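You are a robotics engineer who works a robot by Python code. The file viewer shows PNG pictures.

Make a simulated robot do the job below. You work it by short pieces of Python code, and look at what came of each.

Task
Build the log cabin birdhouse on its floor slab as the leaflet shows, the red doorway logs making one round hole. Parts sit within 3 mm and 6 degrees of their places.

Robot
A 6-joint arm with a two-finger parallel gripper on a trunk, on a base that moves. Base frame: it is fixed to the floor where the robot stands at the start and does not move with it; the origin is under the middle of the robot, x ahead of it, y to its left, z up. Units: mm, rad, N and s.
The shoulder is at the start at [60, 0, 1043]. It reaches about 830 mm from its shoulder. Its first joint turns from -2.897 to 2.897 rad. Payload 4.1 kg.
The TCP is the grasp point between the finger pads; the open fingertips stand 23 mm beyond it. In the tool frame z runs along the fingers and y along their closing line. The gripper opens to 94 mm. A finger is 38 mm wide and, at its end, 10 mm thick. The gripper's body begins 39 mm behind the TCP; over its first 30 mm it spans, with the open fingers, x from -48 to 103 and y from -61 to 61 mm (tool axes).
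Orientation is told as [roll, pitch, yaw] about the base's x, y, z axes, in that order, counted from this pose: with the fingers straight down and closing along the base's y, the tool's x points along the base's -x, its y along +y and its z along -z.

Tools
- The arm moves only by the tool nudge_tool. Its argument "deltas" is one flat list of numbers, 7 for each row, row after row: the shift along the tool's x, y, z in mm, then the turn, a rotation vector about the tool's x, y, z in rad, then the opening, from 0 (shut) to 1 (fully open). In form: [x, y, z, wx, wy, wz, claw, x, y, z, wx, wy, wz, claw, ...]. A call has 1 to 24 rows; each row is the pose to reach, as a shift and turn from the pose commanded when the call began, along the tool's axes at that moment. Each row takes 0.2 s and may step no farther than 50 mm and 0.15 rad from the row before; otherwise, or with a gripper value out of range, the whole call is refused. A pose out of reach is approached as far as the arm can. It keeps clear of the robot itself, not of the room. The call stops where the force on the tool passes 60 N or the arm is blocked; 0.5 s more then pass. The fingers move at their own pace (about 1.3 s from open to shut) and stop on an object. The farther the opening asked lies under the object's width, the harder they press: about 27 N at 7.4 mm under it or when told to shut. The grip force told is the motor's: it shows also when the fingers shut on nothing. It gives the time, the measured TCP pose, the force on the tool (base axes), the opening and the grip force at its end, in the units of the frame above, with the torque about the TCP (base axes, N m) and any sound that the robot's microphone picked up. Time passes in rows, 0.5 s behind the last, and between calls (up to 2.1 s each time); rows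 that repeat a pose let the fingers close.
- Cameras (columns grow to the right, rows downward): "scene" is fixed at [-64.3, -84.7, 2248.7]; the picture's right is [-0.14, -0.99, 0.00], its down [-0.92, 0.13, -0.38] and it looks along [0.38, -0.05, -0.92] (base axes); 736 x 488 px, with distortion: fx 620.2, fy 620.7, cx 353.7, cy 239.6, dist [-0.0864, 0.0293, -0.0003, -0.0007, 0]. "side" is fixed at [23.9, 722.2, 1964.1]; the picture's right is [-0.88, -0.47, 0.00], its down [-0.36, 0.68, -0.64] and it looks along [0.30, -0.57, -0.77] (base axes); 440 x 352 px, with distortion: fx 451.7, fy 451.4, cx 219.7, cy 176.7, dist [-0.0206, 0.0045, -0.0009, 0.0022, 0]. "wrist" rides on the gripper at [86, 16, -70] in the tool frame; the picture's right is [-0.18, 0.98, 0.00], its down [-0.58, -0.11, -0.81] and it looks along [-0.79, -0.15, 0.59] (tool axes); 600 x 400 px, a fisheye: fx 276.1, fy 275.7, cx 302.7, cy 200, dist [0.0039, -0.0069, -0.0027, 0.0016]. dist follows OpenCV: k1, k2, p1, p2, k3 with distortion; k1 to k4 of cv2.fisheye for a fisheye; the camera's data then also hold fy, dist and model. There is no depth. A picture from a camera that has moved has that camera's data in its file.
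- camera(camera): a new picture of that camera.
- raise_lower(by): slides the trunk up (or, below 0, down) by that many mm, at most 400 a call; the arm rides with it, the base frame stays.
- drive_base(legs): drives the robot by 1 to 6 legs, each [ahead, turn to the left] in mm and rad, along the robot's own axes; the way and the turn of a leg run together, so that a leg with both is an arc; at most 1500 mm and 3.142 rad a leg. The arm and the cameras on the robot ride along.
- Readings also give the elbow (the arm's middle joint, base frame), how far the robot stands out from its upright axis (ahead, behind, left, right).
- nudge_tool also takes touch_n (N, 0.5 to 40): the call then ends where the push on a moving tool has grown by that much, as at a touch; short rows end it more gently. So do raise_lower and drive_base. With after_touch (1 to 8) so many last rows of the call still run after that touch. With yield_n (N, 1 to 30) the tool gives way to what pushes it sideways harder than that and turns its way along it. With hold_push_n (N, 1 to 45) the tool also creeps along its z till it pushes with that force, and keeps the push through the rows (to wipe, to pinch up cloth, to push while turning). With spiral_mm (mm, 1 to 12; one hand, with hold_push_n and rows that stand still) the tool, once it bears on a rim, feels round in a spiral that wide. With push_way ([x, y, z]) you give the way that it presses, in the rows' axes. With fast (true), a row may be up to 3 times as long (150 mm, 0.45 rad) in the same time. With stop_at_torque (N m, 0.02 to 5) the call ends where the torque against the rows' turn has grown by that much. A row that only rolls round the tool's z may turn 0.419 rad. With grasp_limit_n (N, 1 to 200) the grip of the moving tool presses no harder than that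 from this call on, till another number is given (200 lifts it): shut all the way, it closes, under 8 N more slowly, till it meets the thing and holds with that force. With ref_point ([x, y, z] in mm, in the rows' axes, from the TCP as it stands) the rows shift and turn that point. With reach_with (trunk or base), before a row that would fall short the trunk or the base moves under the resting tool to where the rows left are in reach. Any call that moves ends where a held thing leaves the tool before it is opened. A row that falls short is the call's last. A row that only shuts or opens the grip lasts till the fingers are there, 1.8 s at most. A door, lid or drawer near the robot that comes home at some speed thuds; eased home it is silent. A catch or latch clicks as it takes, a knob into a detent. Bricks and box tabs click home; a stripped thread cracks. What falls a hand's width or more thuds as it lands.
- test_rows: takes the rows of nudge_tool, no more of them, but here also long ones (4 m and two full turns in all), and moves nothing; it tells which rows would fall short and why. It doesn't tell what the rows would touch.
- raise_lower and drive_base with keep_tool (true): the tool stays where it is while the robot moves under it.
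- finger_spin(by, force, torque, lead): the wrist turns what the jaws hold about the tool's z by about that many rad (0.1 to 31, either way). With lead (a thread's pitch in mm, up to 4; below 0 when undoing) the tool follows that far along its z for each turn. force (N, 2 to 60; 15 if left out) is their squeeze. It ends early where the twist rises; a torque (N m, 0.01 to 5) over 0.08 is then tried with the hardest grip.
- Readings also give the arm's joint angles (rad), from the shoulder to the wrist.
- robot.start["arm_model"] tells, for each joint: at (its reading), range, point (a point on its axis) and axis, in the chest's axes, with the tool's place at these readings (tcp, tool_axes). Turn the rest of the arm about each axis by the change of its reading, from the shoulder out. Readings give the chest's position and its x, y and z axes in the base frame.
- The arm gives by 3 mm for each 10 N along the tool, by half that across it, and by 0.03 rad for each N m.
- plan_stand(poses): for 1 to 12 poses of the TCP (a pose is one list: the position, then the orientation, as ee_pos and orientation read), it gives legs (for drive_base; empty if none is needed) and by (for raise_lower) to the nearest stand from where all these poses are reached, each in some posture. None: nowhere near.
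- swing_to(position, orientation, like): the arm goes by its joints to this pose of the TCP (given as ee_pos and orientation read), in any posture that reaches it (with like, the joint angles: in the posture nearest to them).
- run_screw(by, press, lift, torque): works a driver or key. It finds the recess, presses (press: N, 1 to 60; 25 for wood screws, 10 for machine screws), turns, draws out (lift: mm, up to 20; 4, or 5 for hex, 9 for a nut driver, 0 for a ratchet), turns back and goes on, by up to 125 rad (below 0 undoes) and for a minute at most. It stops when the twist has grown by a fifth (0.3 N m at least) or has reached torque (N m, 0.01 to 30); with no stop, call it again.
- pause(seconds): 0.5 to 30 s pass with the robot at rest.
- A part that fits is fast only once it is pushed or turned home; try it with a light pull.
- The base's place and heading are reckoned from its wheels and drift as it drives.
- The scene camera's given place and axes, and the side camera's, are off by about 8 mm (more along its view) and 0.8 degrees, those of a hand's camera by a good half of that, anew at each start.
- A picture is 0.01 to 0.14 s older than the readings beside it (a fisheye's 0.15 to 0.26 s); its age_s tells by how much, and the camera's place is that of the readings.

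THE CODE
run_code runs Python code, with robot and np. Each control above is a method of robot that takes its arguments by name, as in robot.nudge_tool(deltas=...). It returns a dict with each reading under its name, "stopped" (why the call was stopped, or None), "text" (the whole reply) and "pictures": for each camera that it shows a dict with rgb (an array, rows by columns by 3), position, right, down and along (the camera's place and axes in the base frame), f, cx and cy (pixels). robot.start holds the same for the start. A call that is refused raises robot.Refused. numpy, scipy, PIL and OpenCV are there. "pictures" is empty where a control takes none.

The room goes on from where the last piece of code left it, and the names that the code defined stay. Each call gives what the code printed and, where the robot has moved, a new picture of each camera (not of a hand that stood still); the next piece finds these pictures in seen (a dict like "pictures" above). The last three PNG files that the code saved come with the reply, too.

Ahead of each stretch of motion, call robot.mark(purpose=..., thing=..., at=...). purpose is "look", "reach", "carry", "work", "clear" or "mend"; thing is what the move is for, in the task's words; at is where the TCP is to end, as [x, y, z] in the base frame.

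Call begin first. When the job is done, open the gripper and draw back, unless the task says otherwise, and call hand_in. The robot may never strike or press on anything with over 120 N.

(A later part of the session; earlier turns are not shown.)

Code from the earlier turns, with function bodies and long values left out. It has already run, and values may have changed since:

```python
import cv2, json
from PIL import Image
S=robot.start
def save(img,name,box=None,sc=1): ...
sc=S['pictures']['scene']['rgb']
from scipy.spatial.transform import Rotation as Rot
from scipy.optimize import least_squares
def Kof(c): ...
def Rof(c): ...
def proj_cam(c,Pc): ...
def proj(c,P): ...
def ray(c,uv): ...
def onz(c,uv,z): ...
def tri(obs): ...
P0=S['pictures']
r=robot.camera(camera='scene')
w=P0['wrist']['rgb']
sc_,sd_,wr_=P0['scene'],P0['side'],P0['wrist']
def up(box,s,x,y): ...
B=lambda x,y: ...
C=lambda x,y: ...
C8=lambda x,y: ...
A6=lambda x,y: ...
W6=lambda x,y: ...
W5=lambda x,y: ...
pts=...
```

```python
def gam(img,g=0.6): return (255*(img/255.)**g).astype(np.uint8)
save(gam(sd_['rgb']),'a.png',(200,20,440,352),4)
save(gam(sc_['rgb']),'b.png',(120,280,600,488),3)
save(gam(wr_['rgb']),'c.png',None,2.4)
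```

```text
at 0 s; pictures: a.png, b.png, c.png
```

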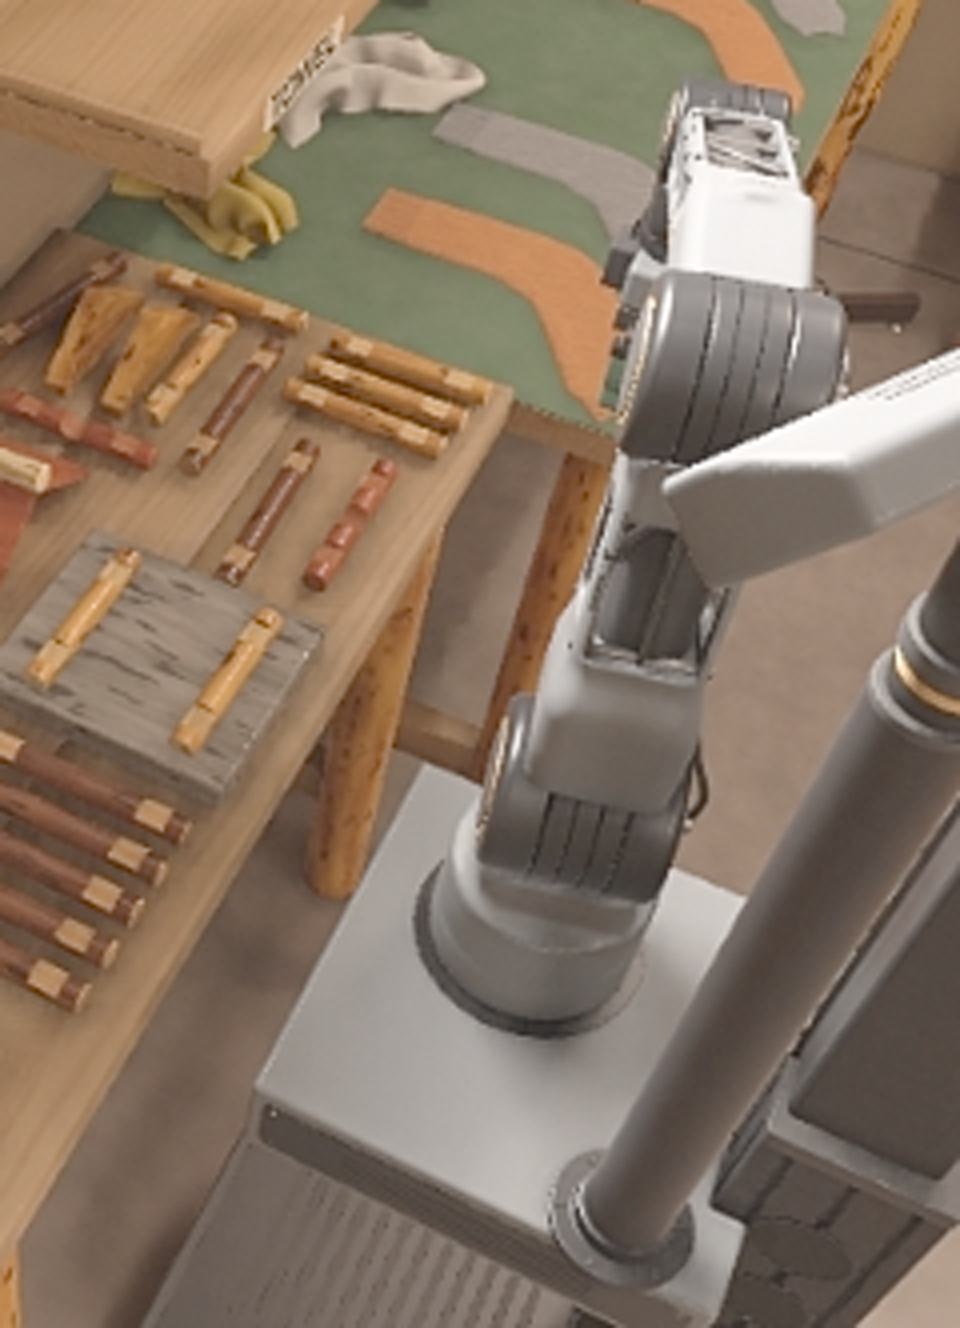

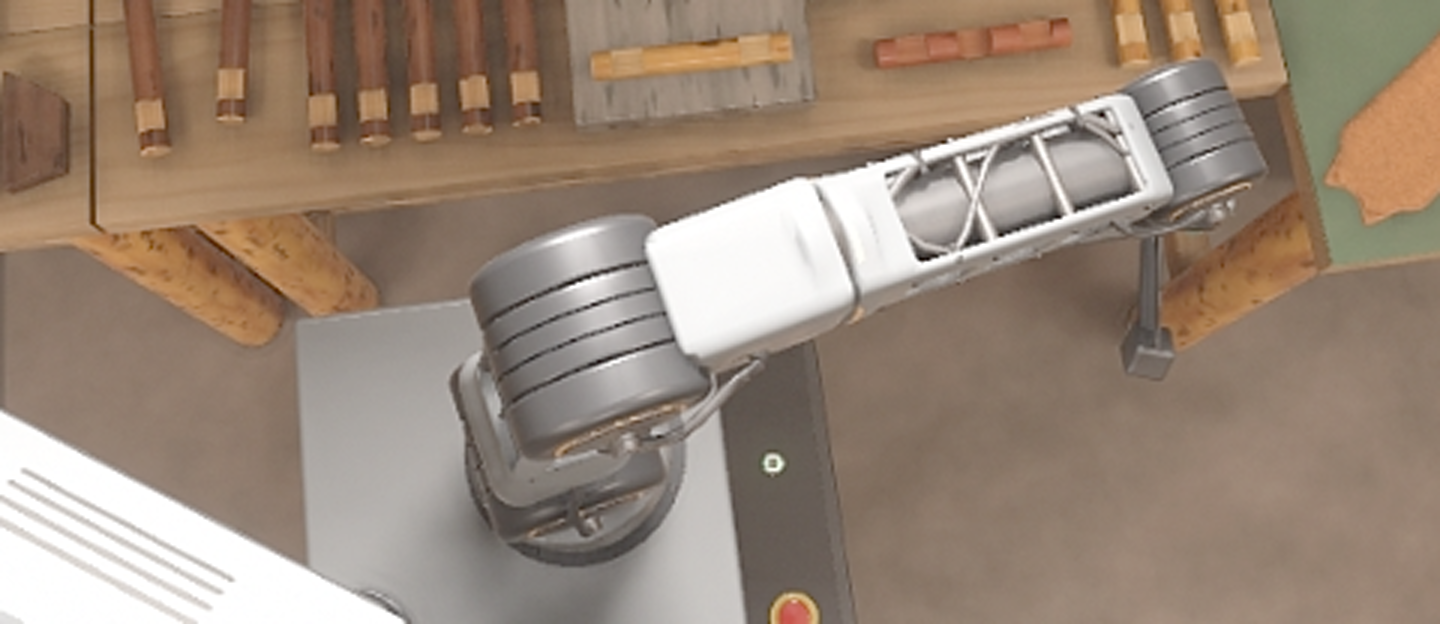

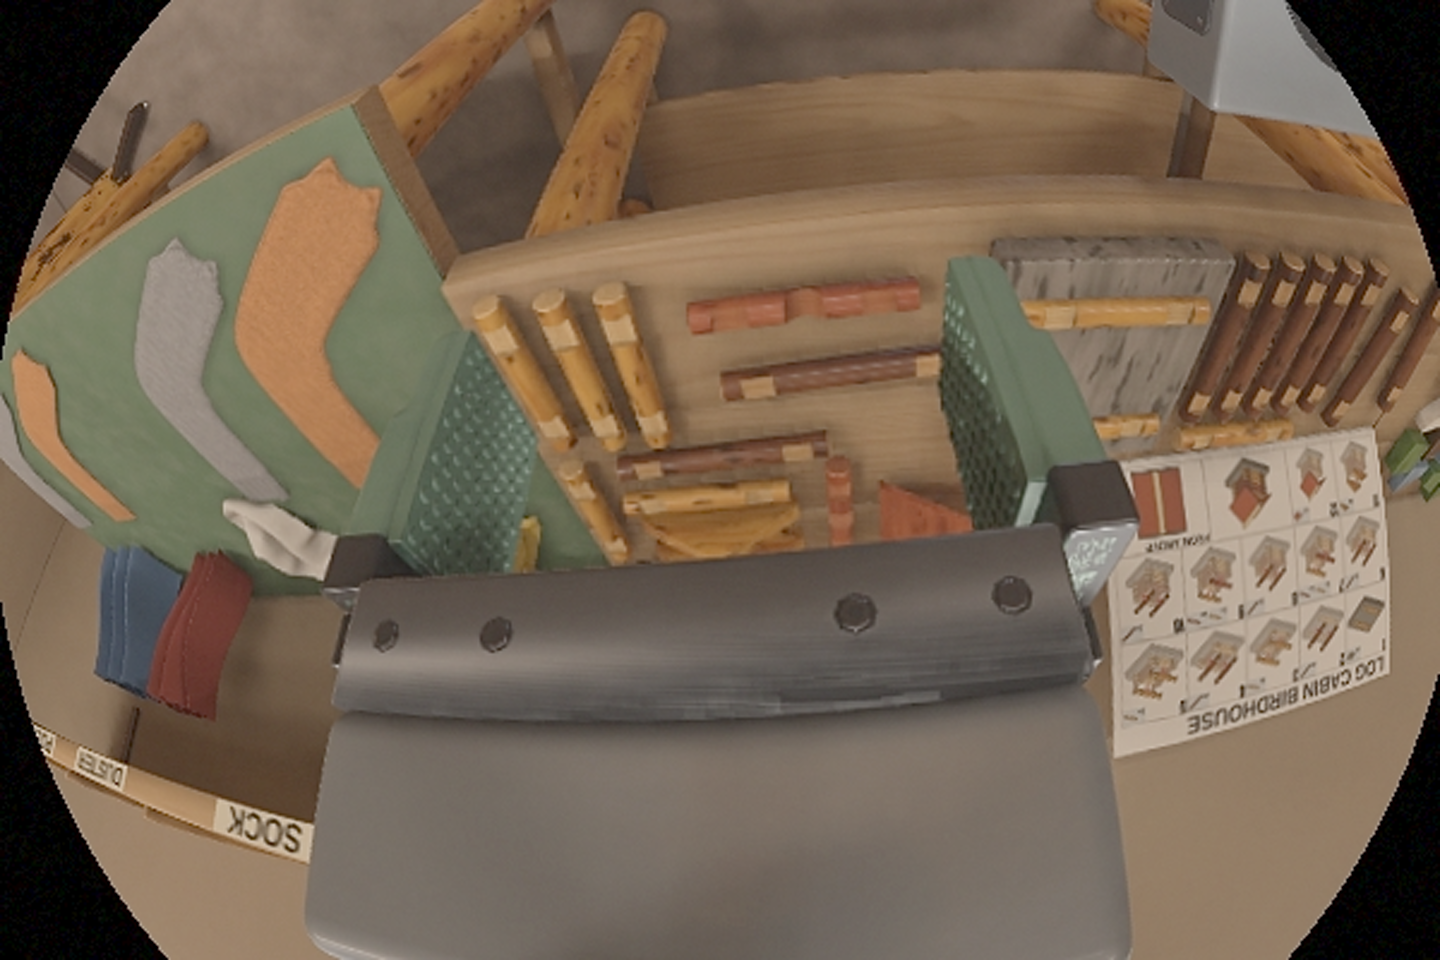

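```python
D5=lambda x,y: up((140,220),5,x,y)
G4=lambda x,y: up((200,20),4,x,y)
H3=lambda x,y: up((120,280),3,x,y)
WW=lambda x,y: up((0,0),2.4,x,y)
E6=lambda x,y: up((140,0),6,x,y)
F4=lambda x,y: up((380,10),4,x,y)
man={
'slabFL':dict(s=B(76,628),d=C(660,512)),
'slabFR':dict(s=B(458,590),d=C(778,370)),
'slabNR':dict(s=B(508,1016),d=C(1004,468)),
'slabNL':dict(s=B(110,1057),d=C(903,632),w=W5(572,120)),
'tabNR':dict(s=B(1293,985),d=C8(1425,415),w=W6(25,210)),
'roofNL':dict(s=B(220,553),d=C8(372,865)),
'roofNR':dict(s=B(584,503),d=C8(574,582),w=W6(1122,695)),
'ridgeN':dict(s=B(410,468),d=C8(487,597)),
'ridgeF':dict(s=B(340,95),d=C8(55,440)),
'leafTL':dict(s=A6(38,208),d=C(46,578),w=W5(895,978)),
'leafTR':dict(s=A6(1167,55),d=C(438,178),w=W5(322,1152)),
'leafBL':dict(s=A6(258,843),d=C(320,884),w=W5(862,466)),
'leafBR':dict(s=A6(1256,705),d=C(627,474)),
'shelfNLtop':dict(s=F4(172,655),d=E6(672,362)),
'shelfNLbot':dict(s=F4(172,700),d=E6(672,418)),
'shelfFLrail':dict(s=F4(84,140),d=E6(145,156)),
'platFL':dict(s=H3(298,321),d=G4(257,1088)),
'sockA':dict(s=F4(848,820),d=E6(906,460)),
'sockB':dict(s=F4(962,805),d=E6(945,403)),
# notch centres
'nD1n':dict(s=D5(776,444),d=C(835,655),w=W5(605,184)),'nD1f':dict(s=D5(752,187),d=C(684,583),w=W5(498,415)),
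'nD2n':dict(s=D5(691,453),d=C(808,695),w=W5(675,188)),'nD2f':dict(s=D5(670,196),d=C(657,620),w=W5(566,410)),
'nD3n':dict(s=D5(607,463),d=C(781,735),w=W5(742,188)),'nD3f':dict(s=D5(588,205),d=C(628,658),w=W5(629,405)),
'nD4n':dict(s=D5(522,474),d=C(753,777),w=W5(800,188)),'nD4f':dict(s=D5(506,215),d=C(599,698),w=W5(687,400)),
'nD5n':dict(s=D5(437,484),d=C(724,819),w=W5(853,188)),'nD5f':dict(s=D5(424,224),d=C(569,739),w=W5(740,394)),
'nD6n':dict(s=D5(285,440),d=C(638,880),w=W5(916,243)),'nD6f':dict(s=D5(298,180),d=C(488,785),w=W5(792,428)),
'nD7n':dict(s=D5(150,490),d=C(610,968)),'nD7f':dict(s=D5(118,236),d=C(440,897),w=W5(908,402)),
'nD8l':dict(s=B(567,810),d=C8(878,750)),'nD8r':dict(s=B(830,770),d=C8(998,565),w=W6(815,456)),
'nD9l':dict(s=B(756,617),d=C8(808,530),w=W6(913,622)),'nD9r':dict(s=B(1013,582),d=C8(928,355),w=W6(541,666)),
'nL1n':dict(s=B(1035,898),d=C8(1228,508),w=W6(467,315)),'nL1f':dict(s=B(999,703),d=C8(1027,431),w=W6(547,546)),
'nL2n':dict(s=B(1124,894),d=C8(1273,456),w=W6(321,325)),'nL2f':dict(s=B(1080,700),d=C8(1070,382),w=W6(430,555)),
'nL3n':dict(s=B(1214,894),d=C8(1318,401),w=W6(173,340)),'nL3f':dict(s=B(1162,700),d=C8(1118,331),w=W6(305,560)),
'nL4n':dict(s=B(1141,535),d=C8(953,262),w=W6(374,714)),'nL4f':dict(s=B(1099,355),d=C8(769,195),w=W6(460,855)),
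}
cams0={'s':sc_,'d':sd_,'w':wr_}
def corr(c,p):
    c2=dict(c);R=Rof(c)@Rot.from_rotvec(p[3:6]).as_matrix()
    c2['position']=c['position']+Rof(c)@p[:3];c2['right'],c2['down'],c2['along']=R.T
    return c2
names=list(man)
X0=np.array([tri([(cams0[k],v) for k,v in man[n].items()])[0] for n in names])
isn=np.array([n[0]=='n' for n in names])
def res(p):
    cs={k:corr(cams0[k],p[6*i:6*i+6]) for i,k in enumerate('sdw')}
    X=p[19:].reshape(-1,3);r=[]
    for n,x in zip(names,X):
        for k,v in man[n].items(): r+=list((proj(cs[k],x)[0]-v)/0.5)
    r+=list((X[isn,2]-p[18])/1.0)
    r+=list(p[0:3]/6)+list(p[3:6]/0.01)+list(p[6:9]/6)+list(p[9:12]/0.01)+list(p[12:15]/3)+list(p[15:18]/0.005)
    return np.array(r)
sol=least_squares(res,np.r_[np.zeros(18),815,X0.ravel()],loss='soft_l1',x_scale='jac')
p=sol.x;print(sol.cost,p[:18].reshape(3,6)*[1,1,1,57.3,57.3,57.3],p[18])
X=dict(zip(names,p[19:].reshape(-1,3)))
cs={k:corr(cams0[k],p[6*i:6*i+6]) for i,k in enumerate('sdw')}
for n in names: print(n,X[n],[np.round(proj(cs[k],X[n])[0]-v,1) for k,v in man[n].items()])
pba=p.copy()
```

```text
30.5306840586411 [[ -1.74   1.58  -0.82  -0.29  -0.54  -0.58]
 [-11.82  -4.36   2.48   0.11   0.09  -0.8 ]
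 [ -0.43  -0.92  -0.95  -0.47  -0.02  -0.16]] 824.1537779455192
slabFL [529.46 -32.14 840.93] [array([-0. , -0.2]), array([0.2, 0.1])]
slabFR [ 527.2  -222.1   832.48] [array([0. , 0.3]), array([-0.3, -0.2])]
slabNR [ 309.34 -213.61  834.64] [array([-0. , -0.3]), array([0.4, 0.2])]
slabNL [313.16 -26.22 834.78] [array([0.2, 0. ]), array([-0.4, -0.2]), array([ 0.2, -0.2])]
tabNR [ 279.99 -596.23  807.88] [array([ 0.2, -0.2]), array([0.6, 0.4]), array([0.1, 0.1])]
roofNL [ 571.02 -107.56  814.7 ] [array([0. , 0.1]), array([-0.1, -0.1])]
roofNR [ 576.61 -295.14  809.22] [array([-0.1,  0.2]), array([-0. ,  1.2]), array([-0.2,  0.5])]
ridgeN [ 569.4  -202.69  891.23] [array([0. , 0.2]), array([-0.2, -0.1])]
ridgeF [ 784.02 -197.19  887.99] [array([0.1, 0.4]), array([-0.5, -0.3])]
leafTL [ 727.91  354.44 1075.76] [array([-0.1, -0. ]), array([0.1, 0.2]), array([-0.2,  0.2])]
leafTR [ 736.2   -68.66 1073.76] [array([-0.3,  0.3]), array([-0.1, -0. ]), array([-0.4,  0.2])]
leafBL [578.17 352.1  812.47] [array([0. , 0.1]), array([0.2, 0.4]), array([-0.3,  0.8])]
leafBR [585.78 -71.65 813.82] [array([-0. , -0.2]), array([0.2, 0.2])]
shelfNLtop [ 479.34 -282.93 1189.17] [array([0.1, 0.5]), array([-0.9, -0.4])]
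shelfNLbot [ 474.   -285.2  1154.79] [array([-0. , -0.2]), array([0.3, 0.2])]
shelfFLrail [ 779.81 -287.51 1205.22] [array([0., 0.]), array([-0., -0.])]
platFL [182.91 193.68 860.05] [array([0. , 0.2]), array([-0.2, -0.1])]
sockA [ 509.39 -776.53  791.1 ] [array([0. , 0.1]), array([-0.2, -0.1])]
sockB [ 512.54 -858.56  785.36] [array([0., 0.]), array([-0., -0.])]
nD1n [351.3   11.44 824.66] [array([-0.2,  0.2]), array([-0.4, -0.2]), array([-0.3, -0.2])]
nD1f [483.83   9.75 824.37] [array([ 0.2, -0.3]), array([0. , 0.3]), array([ 0.1, -0.1])]
nD2n [352.74  51.94 824.39] [array([-0.2, -0. ]), array([-0.2, -0.5]), array([-0. , -0.5])]
nD2f [484.37  50.22 824.4 ] [array([ 0.2, -0.3]), array([-0. ,  0.3]), array([ 0.1, -0.2])]
nD3n [352.98  92.56 824.37] [array([-0.4, -0. ]), array([-0. , -0.3]), array([-0.2, -0.3])]
nD3f [485.19  90.81 824.25] [array([ 0.1, -0.3]), array([0.1, 0.2]), array([ 0.1, -0.1])]
nD4n [353.26 132.94 823.82] [array([-0.3, -0.2]), array([ 0.3, -0.3]), array([ 0.1, -0.1])]
nD4f [485.52 131.33 824.03] [array([ 0.1, -0.4]), array([0.2, 0.1]), array([ 0.2, -0.1])]
nD5n [353.62 173.11 823.37] [array([-0. , -0.2]), array([ 0.6, -0. ]), array([0.2, 0.3])]
nD5f [485.88 171.8  823.61] [array([ 0.1, -0.3]), array([0.3, 0. ]), array([0.4, 0.2])]
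nD6n [383.82 244.53 824.18] [array([-0.1,  0. ]), array([-0.1, -0.2]), array([-0. , -0.1])]
nD6f [516.46 232.97 823.87] [array([ 0., -0.]), array([ 0.1, -0. ]), array([0.2, 0.1])]
nD7n [366.77 309.7  824.19] [array([0.1, 0.2]), array([-0.2, -0.1])]
nD7f [497.26 322.91 824.94] [array([-0.1,  0.3]), array([-0.6, -0.3]), array([-0.5, -1. ])]
nD8l [ 409.53 -259.09  824.42] [array([ 0.2, -0.1]), array([-0.1,  0.6])]
nD8r [ 412.1  -389.63  823.89] [array([0.1, 0.3]), array([-0. ,  0.1]), array([0. , 0.4])]
nD9l [ 497.02 -368.42  824.09] [array([0.1, 0.2]), array([-0.2, -0.1]), array([0.1, 0. ])]
nD9r [ 498.84 -500.2   824.17] [array([0.1, 0.1]), array([-0.1,  0.4]), array([-0.1,  0.2])]
nL1n [ 335.89 -475.71  824.24] [array([ 0. , -0.3]), array([ 0.1, -0.1]), array([ 0. , -0.2])]
nL1f [ 436.57 -479.76  823.87] [array([ 0.1, -0.1]), array([ 0.4, -0.3]), array([ 0.3, -0. ])]
nL2n [ 331.14 -518.43  823.96] [array([-0.2,  0.1]), array([ 0. , -0.1]), array([-0.1,  0.1])]
nL2f [ 432.93 -519.3   824.1 ] [array([-0.2, -0.1]), array([ 0.2, -0.2]), array([-0.1, -0.1])]
nL3n [ 325.68 -563.11  824.19] [array([ 0.2, -0.1]), array([0.2, 0.1]), array([ 0.2, -0. ])]
nL3f [ 427.08 -561.15  824.26] [array([ 0.3, -0. ]), array([-0. ,  0.3]), array([ 0.2, -0. ])]
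nL4n [ 516.32 -570.29  823.96] [array([-0.1, -0.1]), array([0.3, 0.1]), array([-0. ,  0.2])]
nL4f [ 618.89 -571.36  824.38] [array([-0.3, -0. ]), array([-0.2, -0.1]), array([-0.3, -0.2])]
at 0 s; pictures: none, as the robot has not moved
```

```python
print('leg foot R',onz(cs['w'],WW(645,15),0),onz(cs['d'],G4(330,890),0))
print('leg foot L',onz(cs['w'],WW(1105,10),0),onz(cs['s'],H3(355,300),0),onz(cs['s'],H3(255,335),0))
print('green leg',onz(cs['s'],H3(1150,345),0))
for z in (100,150,200,250,300):
    print(z,onz(cs['w'],[WW(655,100),WW(850,73),WW(1130,73)],z).round(0).tolist(), onz(cs['s'],[H3(820,345),H3(852,620)],z).round(0).tolist(), onz(cs['d'],[G4(150,1320),G4(250,1135)],z).round(0).tolist())
print('D10',onz(cs['d'],[C8(420,308),C8(608,177)],824))
print('L5',onz(cs['s'],[B(813,498),B(1008,476)],824))
print('L0',onz(cs['s'],[D5(482,98),D5(685,77)],824))
print('R1',onz(cs['s'],[B(666,927),B(874,902)],824))
print('R2',onz(cs['s'],[B(668,517),B(634,340)],824))
print('sills',onz(cs['s'],[B(195,952),B(407,930),B(171,693),B(378,671)],842))
print('G ends',onz(cs['d'],[C8(628,462),C8(515,420),C8(795,268),C8(688,232)],810))
print('G apex',tri([(cs['s'],B(900,372)),(cs['d'],C8(695,262))]))
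print('table far R',onz(cs['d'],[C8(517,97),C8(205,437)],806))
AM=S['arm_model']; ji=[0,1,3,4,5,6]
q0=np.array(AM['at'])[ji]; JP=np.array(AM['point'])[ji]; JA=np.array(AM['axis'])[ji]; JA/=np.linalg.norm(JA,axis=1)[:,None]
JR=np.array(AM['range'])[ji]
R0=np.diag([-1.,1,-1])
def Rori(o): return Rot.from_euler('xyz',o).as_matrix()@R0
def oriR(R): return Rot.from_matrix(R@R0).as_euler('xyz')
def fk(q,chest,head=0.):
    R=Rot.from_euler('z',head).as_matrix();t=np.array(chest,float);pts=[]
    for i in range(6):
        pts.append(R@JP[i]+t)
        Ri=Rot.from_rotvec(JA[i]*(q[i]-q0[i])).as_matrix()
        t=t+R@(JP[i]-Ri@JP[i]);R=R@Ri
    return R@np.array(AM['tcp'])+t,R@R0,np.array(pts)
def ik(P,R,chest,head,qs):
    def f(q):
        p,r,_=fk(q,chest,head);return np.r_[p-P,200*Rot.from_matrix(r@R.T).as_rotvec()]
    s=least_squares(f,np.clip(qs,JR[:,0]+1e-3,JR[:,1]-1e-3),bounds=(JR[:,0],JR[:,1]),max_nfev=60)
    return s.x,np.linalg.norm(s.fun)
print(fk(q0,S['chest position']))
def RT(yaw,pitch=0,roll=0): return Rot.from_euler('z',yaw).as_matrix()@R0@Rot.from_euler('y',pitch).as_matrix()@Rot.from_euler('x',roll).as_matrix()
def ps(P,R): return list(map(float,P))+list(map(float,oriR(R)))
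print(robot.plan_stand(poses=[ps([432,316,825],RT(0)),ps([725,-450,825],RT(-1.2)),ps([420,-123,850],RT(0)),ps([567,-571,825],RT(0))])['text'])
print(robot.plan_stand(poses=[ps([725,-450,825],RT(-1.2)),ps([420,-123,850],RT(0)),ps([567,-571,825],RT(0))])['text'])
```

```text
leg foot R [[ 307.16 -535.49    0.  ]] [[ 330.22 -509.82    0.  ]]
leg foot L [[353.96 283.14   0.  ]] [[354.45 294.84   0.  ]] [[327.44 417.35   0.  ]]
green leg [[ 175.95 -642.94    0.  ]]
100 [[437.0, -540.0, 100.0], [441.0, -218.0, 100.0], [446.0, 291.0, 100.0]] [[217.0, -244.0, 100.0], [-81.0, -235.0, 100.0]] [[269.0, 116.0, 100.0], [265.0, -116.0, 100.0]]
150 [[420.0, -531.0, 150.0], [423.0, -224.0, 150.0], [427.0, 262.0, 150.0]] [[210.0, -241.0, 150.0], [-81.0, -231.0, 150.0]] [[262.0, 132.0, 150.0], [259.0, -94.0, 150.0]]
200 [[402.0, -522.0, 200.0], [405.0, -230.0, 200.0], [409.0, 232.0, 200.0]] [[204.0, -237.0, 200.0], [-80.0, -228.0, 200.0]] [[256.0, 148.0, 200.0], [253.0, -71.0, 200.0]]
250 [[384.0, -513.0, 250.0], [387.0, -236.0, 250.0], [391.0, 202.0, 250.0]] [[197.0, -233.0, 250.0], [-80.0, -224.0, 250.0]] [[250.0, 164.0, 250.0], [247.0, -49.0, 250.0]]
300 [[366.0, -504.0, 300.0], [369.0, -242.0, 300.0], [373.0, 172.0, 300.0]] [[190.0, -229.0, 300.0], [-79.0, -220.0, 300.0]] [[244.0, 181.0, 300.0], [241.0, -26.0, 300.0]]
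D10 [[ 725.68 -413.81  824.  ]
 [ 694.15 -544.8   824.  ]]
L5 [[ 558.01 -408.88  824.  ]
 [ 557.17 -510.18  824.  ]]
L0 [[548.01 139.66 824.  ]
 [545.94  38.16 824.  ]]
R1 [[ 344.76 -296.26  824.  ]
 [ 343.74 -397.85  824.  ]]
R2 [[ 557.21 -334.02  824.  ]
 [ 658.67 -333.9   824.  ]]
sills [[ 356.7   -71.26  842.  ]
 [ 354.32 -171.86  842.  ]
 [ 488.38  -74.68  842.  ]
 [ 486.55 -176.19  842.  ]]
G ends [[ 595.12 -381.41  810.  ]
 [ 654.98 -380.7   810.  ]
 [ 589.08 -543.69  810.  ]
 [ 647.4  -542.14  810.  ]]
G apex (array([ 599.44, -453.75,  874.28]), [array([-0.1, -0.4]), array([0.2, 0.2])])
table far R [[ 776.22 -598.87  806.  ]
 [ 778.2  -302.92  806.  ]]
(array([ 141.2, -363. , 1102.7]), array([[-1.,  0.,  0.],
       [ 0.,  1.,  0.],
       [ 0.,  0., -1.]]), array([[  59.4,   -0.1,  881.9],
       [  59.4,   -0.1, 1042.8],
       [  68.6,  -40.6, 1354.3],
       [  93.6, -151.6, 1353.7],
       [ 141.2, -363. , 1279.7],
       [ 141.2, -363. , 1209.7]]))
legs: None
by: None
legs: None
by: None
at 0 s; pictures: scene, wrist, side
```

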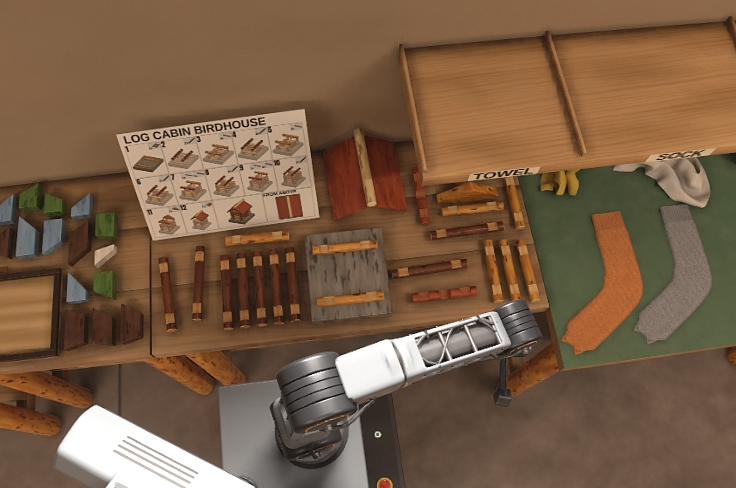

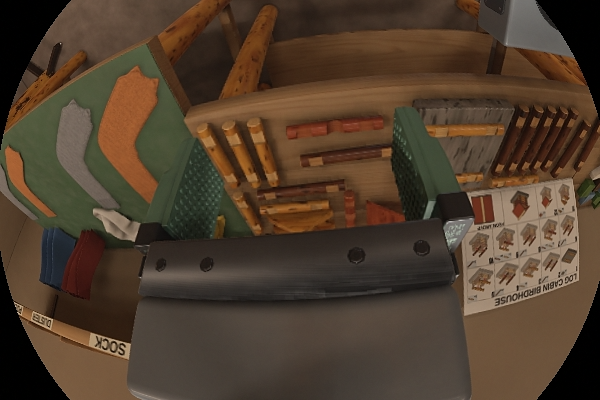

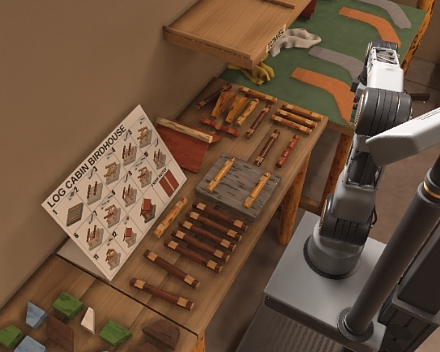

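```python
SHELF=(np.array([472,-2000,1150.]),np.array([790,-281,1215.]))
def boxd(P,lo,hi): return np.linalg.norm(np.maximum(np.maximum(lo-P,P-hi),0),axis=1)
def armpts(q,chest,head):
    p,R,J=fk(q,chest,head)
    fa=(J[4]-J[3])/np.linalg.norm(J[4]-J[3])
    t=np.linspace(0,1,14)[:,None]
    P=np.r_[J[1]+t*(J[2]-J[1]),(J[3]-fa*110)+t*(J[4]-J[3]+fa*110),J[4]+t*(p-R[:,2]*70-J[4])]
    r=np.r_[np.full(14,62.),np.full(14,45.),np.full(14,45.)]
    return P,r
def shelfclear(q,chest,head=0):
    P,r=armpts(q,chest,head);return (boxd(P,*SHELF)-r).min()
def seed(P,chest,yaw):
    a=-np.arctan2(P[1]-chest[1],P[0]-chest[0]-60)
    return np.array([a,0.6,1.3,0,1.2,-a-yaw])
T={'D7':(432,316,0),'L0':(547,89,1.57),'L3':(376,-562,0),'L4':(567,-571,0),'L5':(557,-459,-1.57),'D9':(498,-434,-1.57),'D10':(710,-479,-1.8+3.14),'R2':(608,-334,0),'G1':(594,-460,-1.57),'G2':(651,-461,-1.57),'front':(355,-122,-1.57),'R1':(344,-347,-1.57)}
for bx,by in [(20,-190),(55,-190),(80,-190)]:
  for zc in (860,920,980):
    ch=[bx,by,zc];o=[]
    for k,(x,y,yw) in T.items():
        s=''
        for z in (831,890):
            q,e=ik(np.array([x,y,z]),RT(yw),ch,0,seed([x,y],ch,yw))
            s+=('%d'%shelfclear(q,ch) if e<1 else 'X%d'%e)+'/'
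        o.append(k+':'+s)
    print(ch,' '.join(o))
```

```text
[20, -190, 860] D7:355/363/ L0:233/234/ L3:125/81/ L4:84/38/ L5:54/18/ D9:64/24/ D10:X41/X53/ R2:41/10/ G1:57/25/ G2:97/X9/ front:197/169/ R1:146/107/
[20, -190, 920] D7:337/334/ L0:224/227/ L3:120/81/ L4:60/25/ L5:33/0/ D9:49/13/ D10:X34/X41/ R2:15/-14/ G1:32/0/ G2:60/38/ front:192/169/ R1:143/107/
[20, -190, 980] D7:325/321/ L0:220/223/ L3:112/81/ L4:39/5/ L5:14/-17/ D9:32/2/ D10:X30/X34/ R2:-7/-34/ G1:10/-21/ G2:30/1/ front:182/169/ R1:134/107/
[55, -190, 860] D7:330/330/ L0:217/219/ L3:123/81/ L4:65/32/ L5:43/10/ D9:59/21/ D10:X18/X30/ R2:27/-1/ G1:41/11/ G2:58/37/ front:196/169/ R1:146/107/
[55, -190, 920] D7:314/311/ L0:211/214/ L3:116/81/ L4:40/8/ L5:21/-9/ D9:41/9/ D10:X10/X18/ R2:1/-25/ G1:16/-13/ G2:24/0/ front:190/169/ R1:142/107/
[55, -190, 980] D7:302/299/ L0:208/211/ L3:107/81/ L4:19/-12/ L5:0/-27/ D9:24/-1/ D10:X6/X10/ R2:-23/-44/ G1:-8/-33/ G2:-3/-29/ front:X2/168/ R1:130/107/
[80, -190, 860] D7:314/313/ L0:206/208/ L3:121/81/ L4:54/22/ L5:36/4/ D9:55/19/ D10:X2/X14/ R2:20/-7/ G1:32/3/ G2:39/18/ front:196/169/ R1:146/107/
[80, -190, 920] D7:299/295/ L0:202/205/ L3:113/81/ L4:29/-1/ L5:13/-14/ D9:36/7/ D10:63/X2/ R2:-8/-31/ G1:4/-20/ G2:7/-15/ front:X9/169/ R1:141/107/
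[80, -190, 980] D7:286/282/ L0:200/202/ L3:103/80/ L4:7/-22/ L5:-8/-33/ D9:18/-4/ D10:24/5/ R2:-33/-45/ G1:-19/-40/ G2:-20/-43/ front:X20/X10/ R1:128/107/
at 0 s; pictures: none, as the robot has not moved
```

```python
from scipy.spatial.transform import Slerp
from scipy.interpolate import CubicSpline, PchipInterpolator
class St: pass
st=St(); st.P=np.array(S['ee_pos'],float); st.R=Rori(S['orientation']); st.claw=1.0; st.r=S
LOG=[]; VIEWS=[]
def plan(wps,vmax=46.,wmax=0.135,P=None,R=None,claw=None,nmin=1,a0=0.45,a1=0.3):
    """wps: (P,R,claw or None); rounded path with eased speed -> list of (P,R,claw)"""
    P=st.P if P is None else P; R=st.R if R is None else R; claw=st.claw if claw is None else claw
    Ps=[P]+[np.array(w[0],float) for w in wps]; Rs=[R]+[w[1] for w in wps]; cl=[claw]
    for w in wps: cl.append(cl[-1] if w[2] is None else w[2])
    d=[max(np.linalg.norm(Ps[i+1]-Ps[i])/vmax,Rot.from_matrix(Rs[i+1]@Rs[i].T).magnitude()/wmax,1e-3) for i in range(len(wps))]
    u=np.r_[0,np.cumsum(d)]
    fP=PchipInterpolator(u,np.array(Ps)) if len(wps)>1 else (lambda t: Ps[0]+np.outer(t/u[-1],Ps[1]-Ps[0]))
    fR=Slerp(u,Rot.from_matrix(np.array(Rs)))
    uu=np.linspace(0,u[-1],600); PP=fP(uu); RR=fR(uu)
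    ds=np.maximum(np.linalg.norm(np.diff(PP,axis=0),axis=1)/vmax,(RR[1:]*RR[:-1].inv()).magnitude()/wmax)+1e-9
    s=np.r_[0,np.cumsum(ds)]
    n=nmin
    while True:
        i=np.arange(n); v=np.minimum(1,np.minimum(a0*(i+1),a1*(n-i)))
        if v.sum()>=s[-1]: break
        n+=1
    t=np.interp(np.cumsum(v)/v.sum()*s[-1],s,uu); t[-1]=u[-1]
    return list(zip(fP(t),fR(t).as_matrix(),np.interp(t,u,cl)))
def rows_of(path):
    o=[]
    for P,R,c in path:
        o+=list(st.R.T@(P-st.P))+list(Rot.from_matrix(st.R.T@R).as_rotvec())+[float(np.clip(c,0,1))]
    return [float(x) for x in o]
def meas(r=None):
    r=st.r if r is None else r
    return np.array(r['ee_pos'],float),Rori(r['orientation'])
def run(path,verbose=True,**kw):
    r=robot.nudge_tool(deltas=rows_of(path),**kw); st.r=r; LOG.append(r)
    Pm,Rm=meas(r)
    if r['stopped']: st.P,st.R=Pm,Rm
    else: st.P,st.R,st.claw=np.array(path[-1][0]),path[-1][1],path[-1][2]
    if verbose: print('n',len(path),'t',r['time_s'],'stop',r['stopped'],'pos',Pm,'err',Pm-path[-1][0],np.degrees(Rot.from_matrix(Rm@path[-1][1].T).as_rotvec()),'F',r['contact_force'],'w',r['grip_width'],r['grip_force'],'chest',r['chest position'][2])
    return r
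def shot(tag,cam='wrist'):
    c=dict(robot.camera(camera=cam)['pictures'][cam]); c['tag']=tag; c['cam']=cam; c['tcp']=meas(); c['gw']=st.r['grip_width']; c['base']=st.r['robot x, y, heading']
    VIEWS.append(c); return c
def mark(p,t,at): robot.mark(purpose=p,thing=t,at=[float(x) for x in at])
w0=dict(wr_);w0.update(tag='start',cam='wrist',tcp=meas(S),gw=93.9);VIEWS.append(w0)
path=plan([([270,-250,1060],RT(0),None),([375,-110,985],RT(0),None)])
print(robot.test_rows(deltas=rows_of(path))['text'])
mark('reach','dark log',[432,316,831])
r=run(path);print(r['text'])
c=shot('overslab');save(c['rgb'],'a.png',None,2.4)
```

```text
every row is in reach
n 10 t 2.5 stop None pos [ 373.9 -108.8  984.8] err [-1.1  1.2 -0.2] [-0.06  0.11  0.  ] F [1.1, -0.5, 0.7] w 93.9 0.2 chest 1042.7
time_s: 2.5
ee_pos: [373.9, -108.8, 984.8]
orientation: [-0.001, 0.002, 0.0]
contact_force: [1.1, -0.5, 0.7]
ft_torque: [0.02, -0.03, 0.0]
grip_width: 93.9
grip_force: 0.2
joint angles: [0.333, 0.056, 0.0, 2.224, -0.002, 0.864, -0.332]
elbow: [109.8, -17.4, 1353.5]
joints allow a turn about the tool's z of: [3.316, -2.618]
trunk travel left (down, up): [-473.0, 117.0]
robot x, y, heading: [-3.0, -2.1, 0.001]
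stands out: [428.0, 255.0, 268.0, 268.0]
chest position: [-0.6, -0.1, 1042.7]
chest axes: [[1.0, 0.0, 0.0], [0.0, 1.0, 0.0], [0.0, 0.0, 1.0]]
at 2 s; pictures: scene, wrist, side, a.png
```

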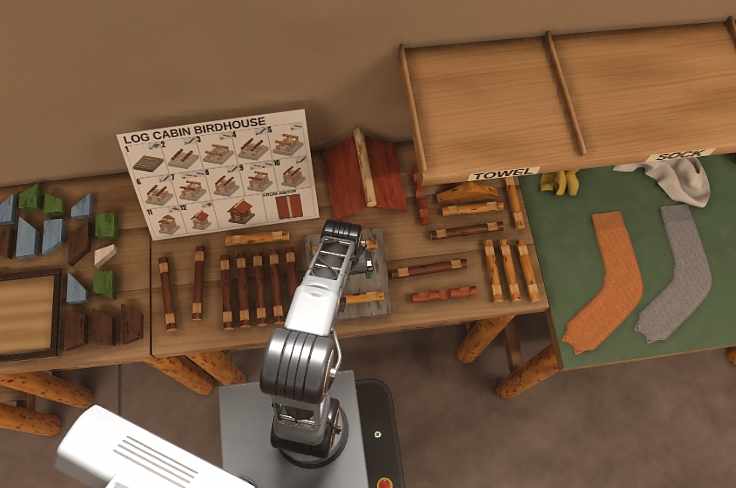

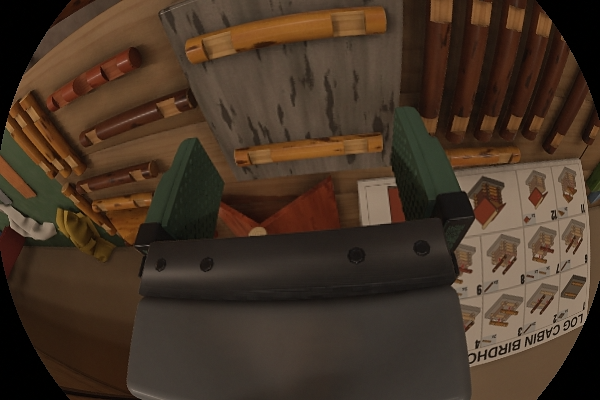

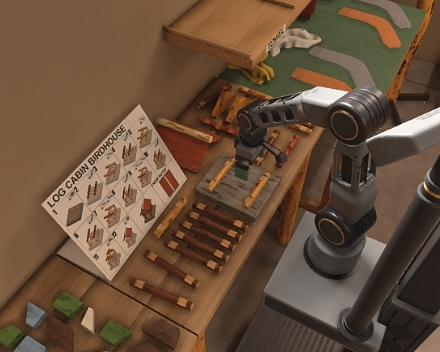

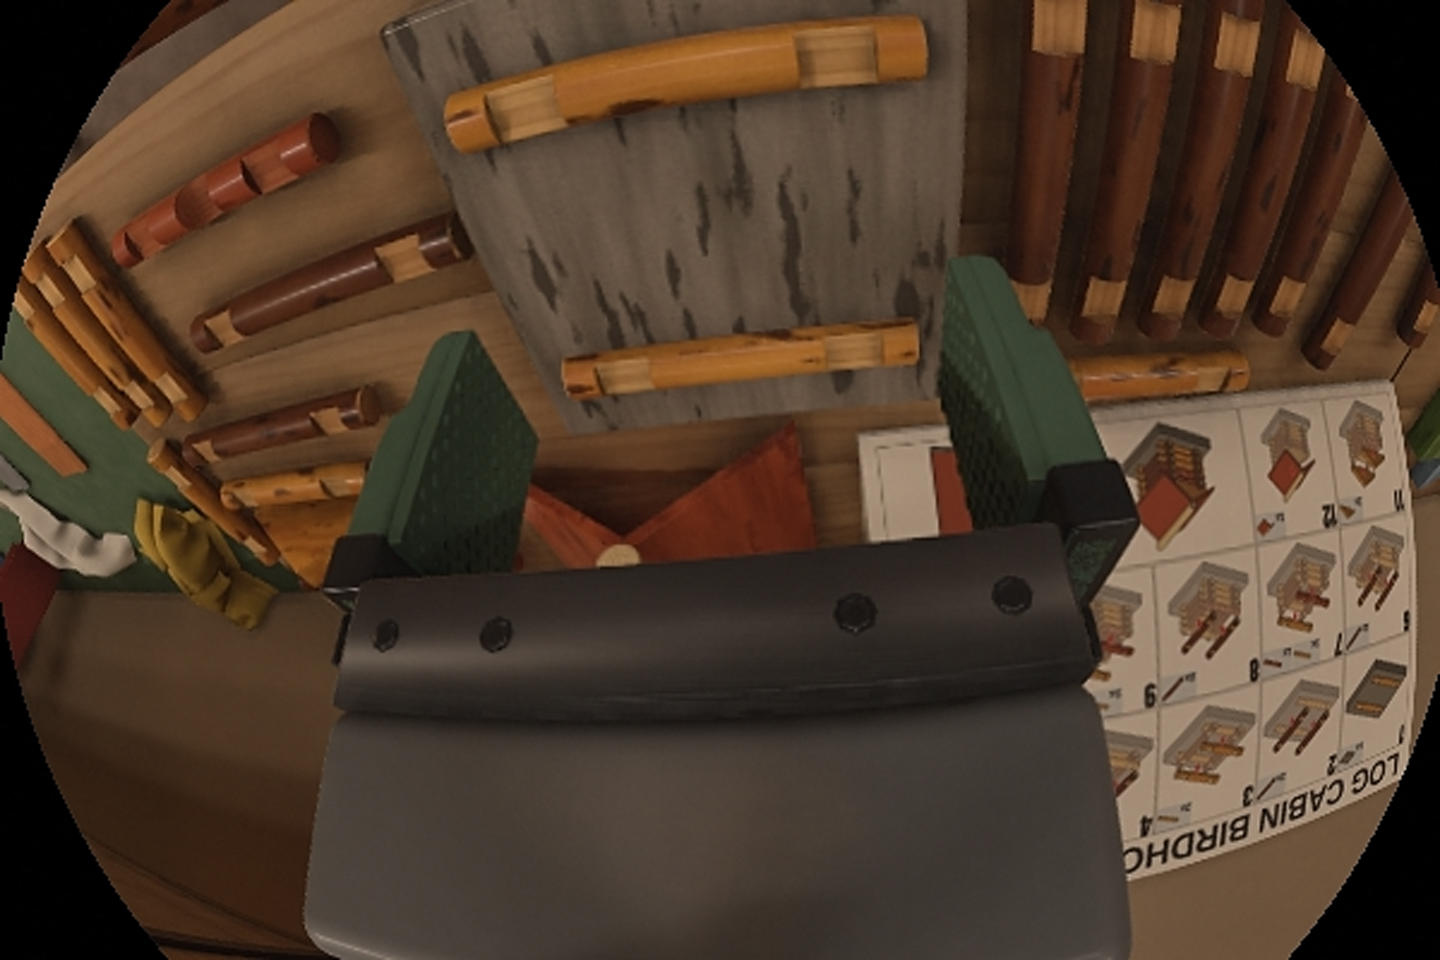

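```python
V1=VIEWS[-1]
s1=shot('overslab','scene'); d1=shot('overslab','side')
path=plan([([385,120,965],RT(0.05),None),([388,311,915],RT(0.10),0.56)])
r=run(path)
c=shot('D7hover');save(c['rgb'],'a.png',None,2.4)
save(gam(V1['rgb'],0.75),'b.png',(175,0,400,75),6)
save(gam(c['rgb'],0.7)[::-1,::-1].copy(),'c.png',(0,0,600,220),2.5)
```

```text
n 12 t 5.6 stop None pos [387.1 310.  914.1] err [-0.9 -1.  -0.9] [ 0.01 -0.06 -0.11] F [-0.3, 0.4, 0.2] w 57.4 0.1 chest 1042.7
at 6 s; pictures: scene, wrist, side, a.png, b.png, c.png
```

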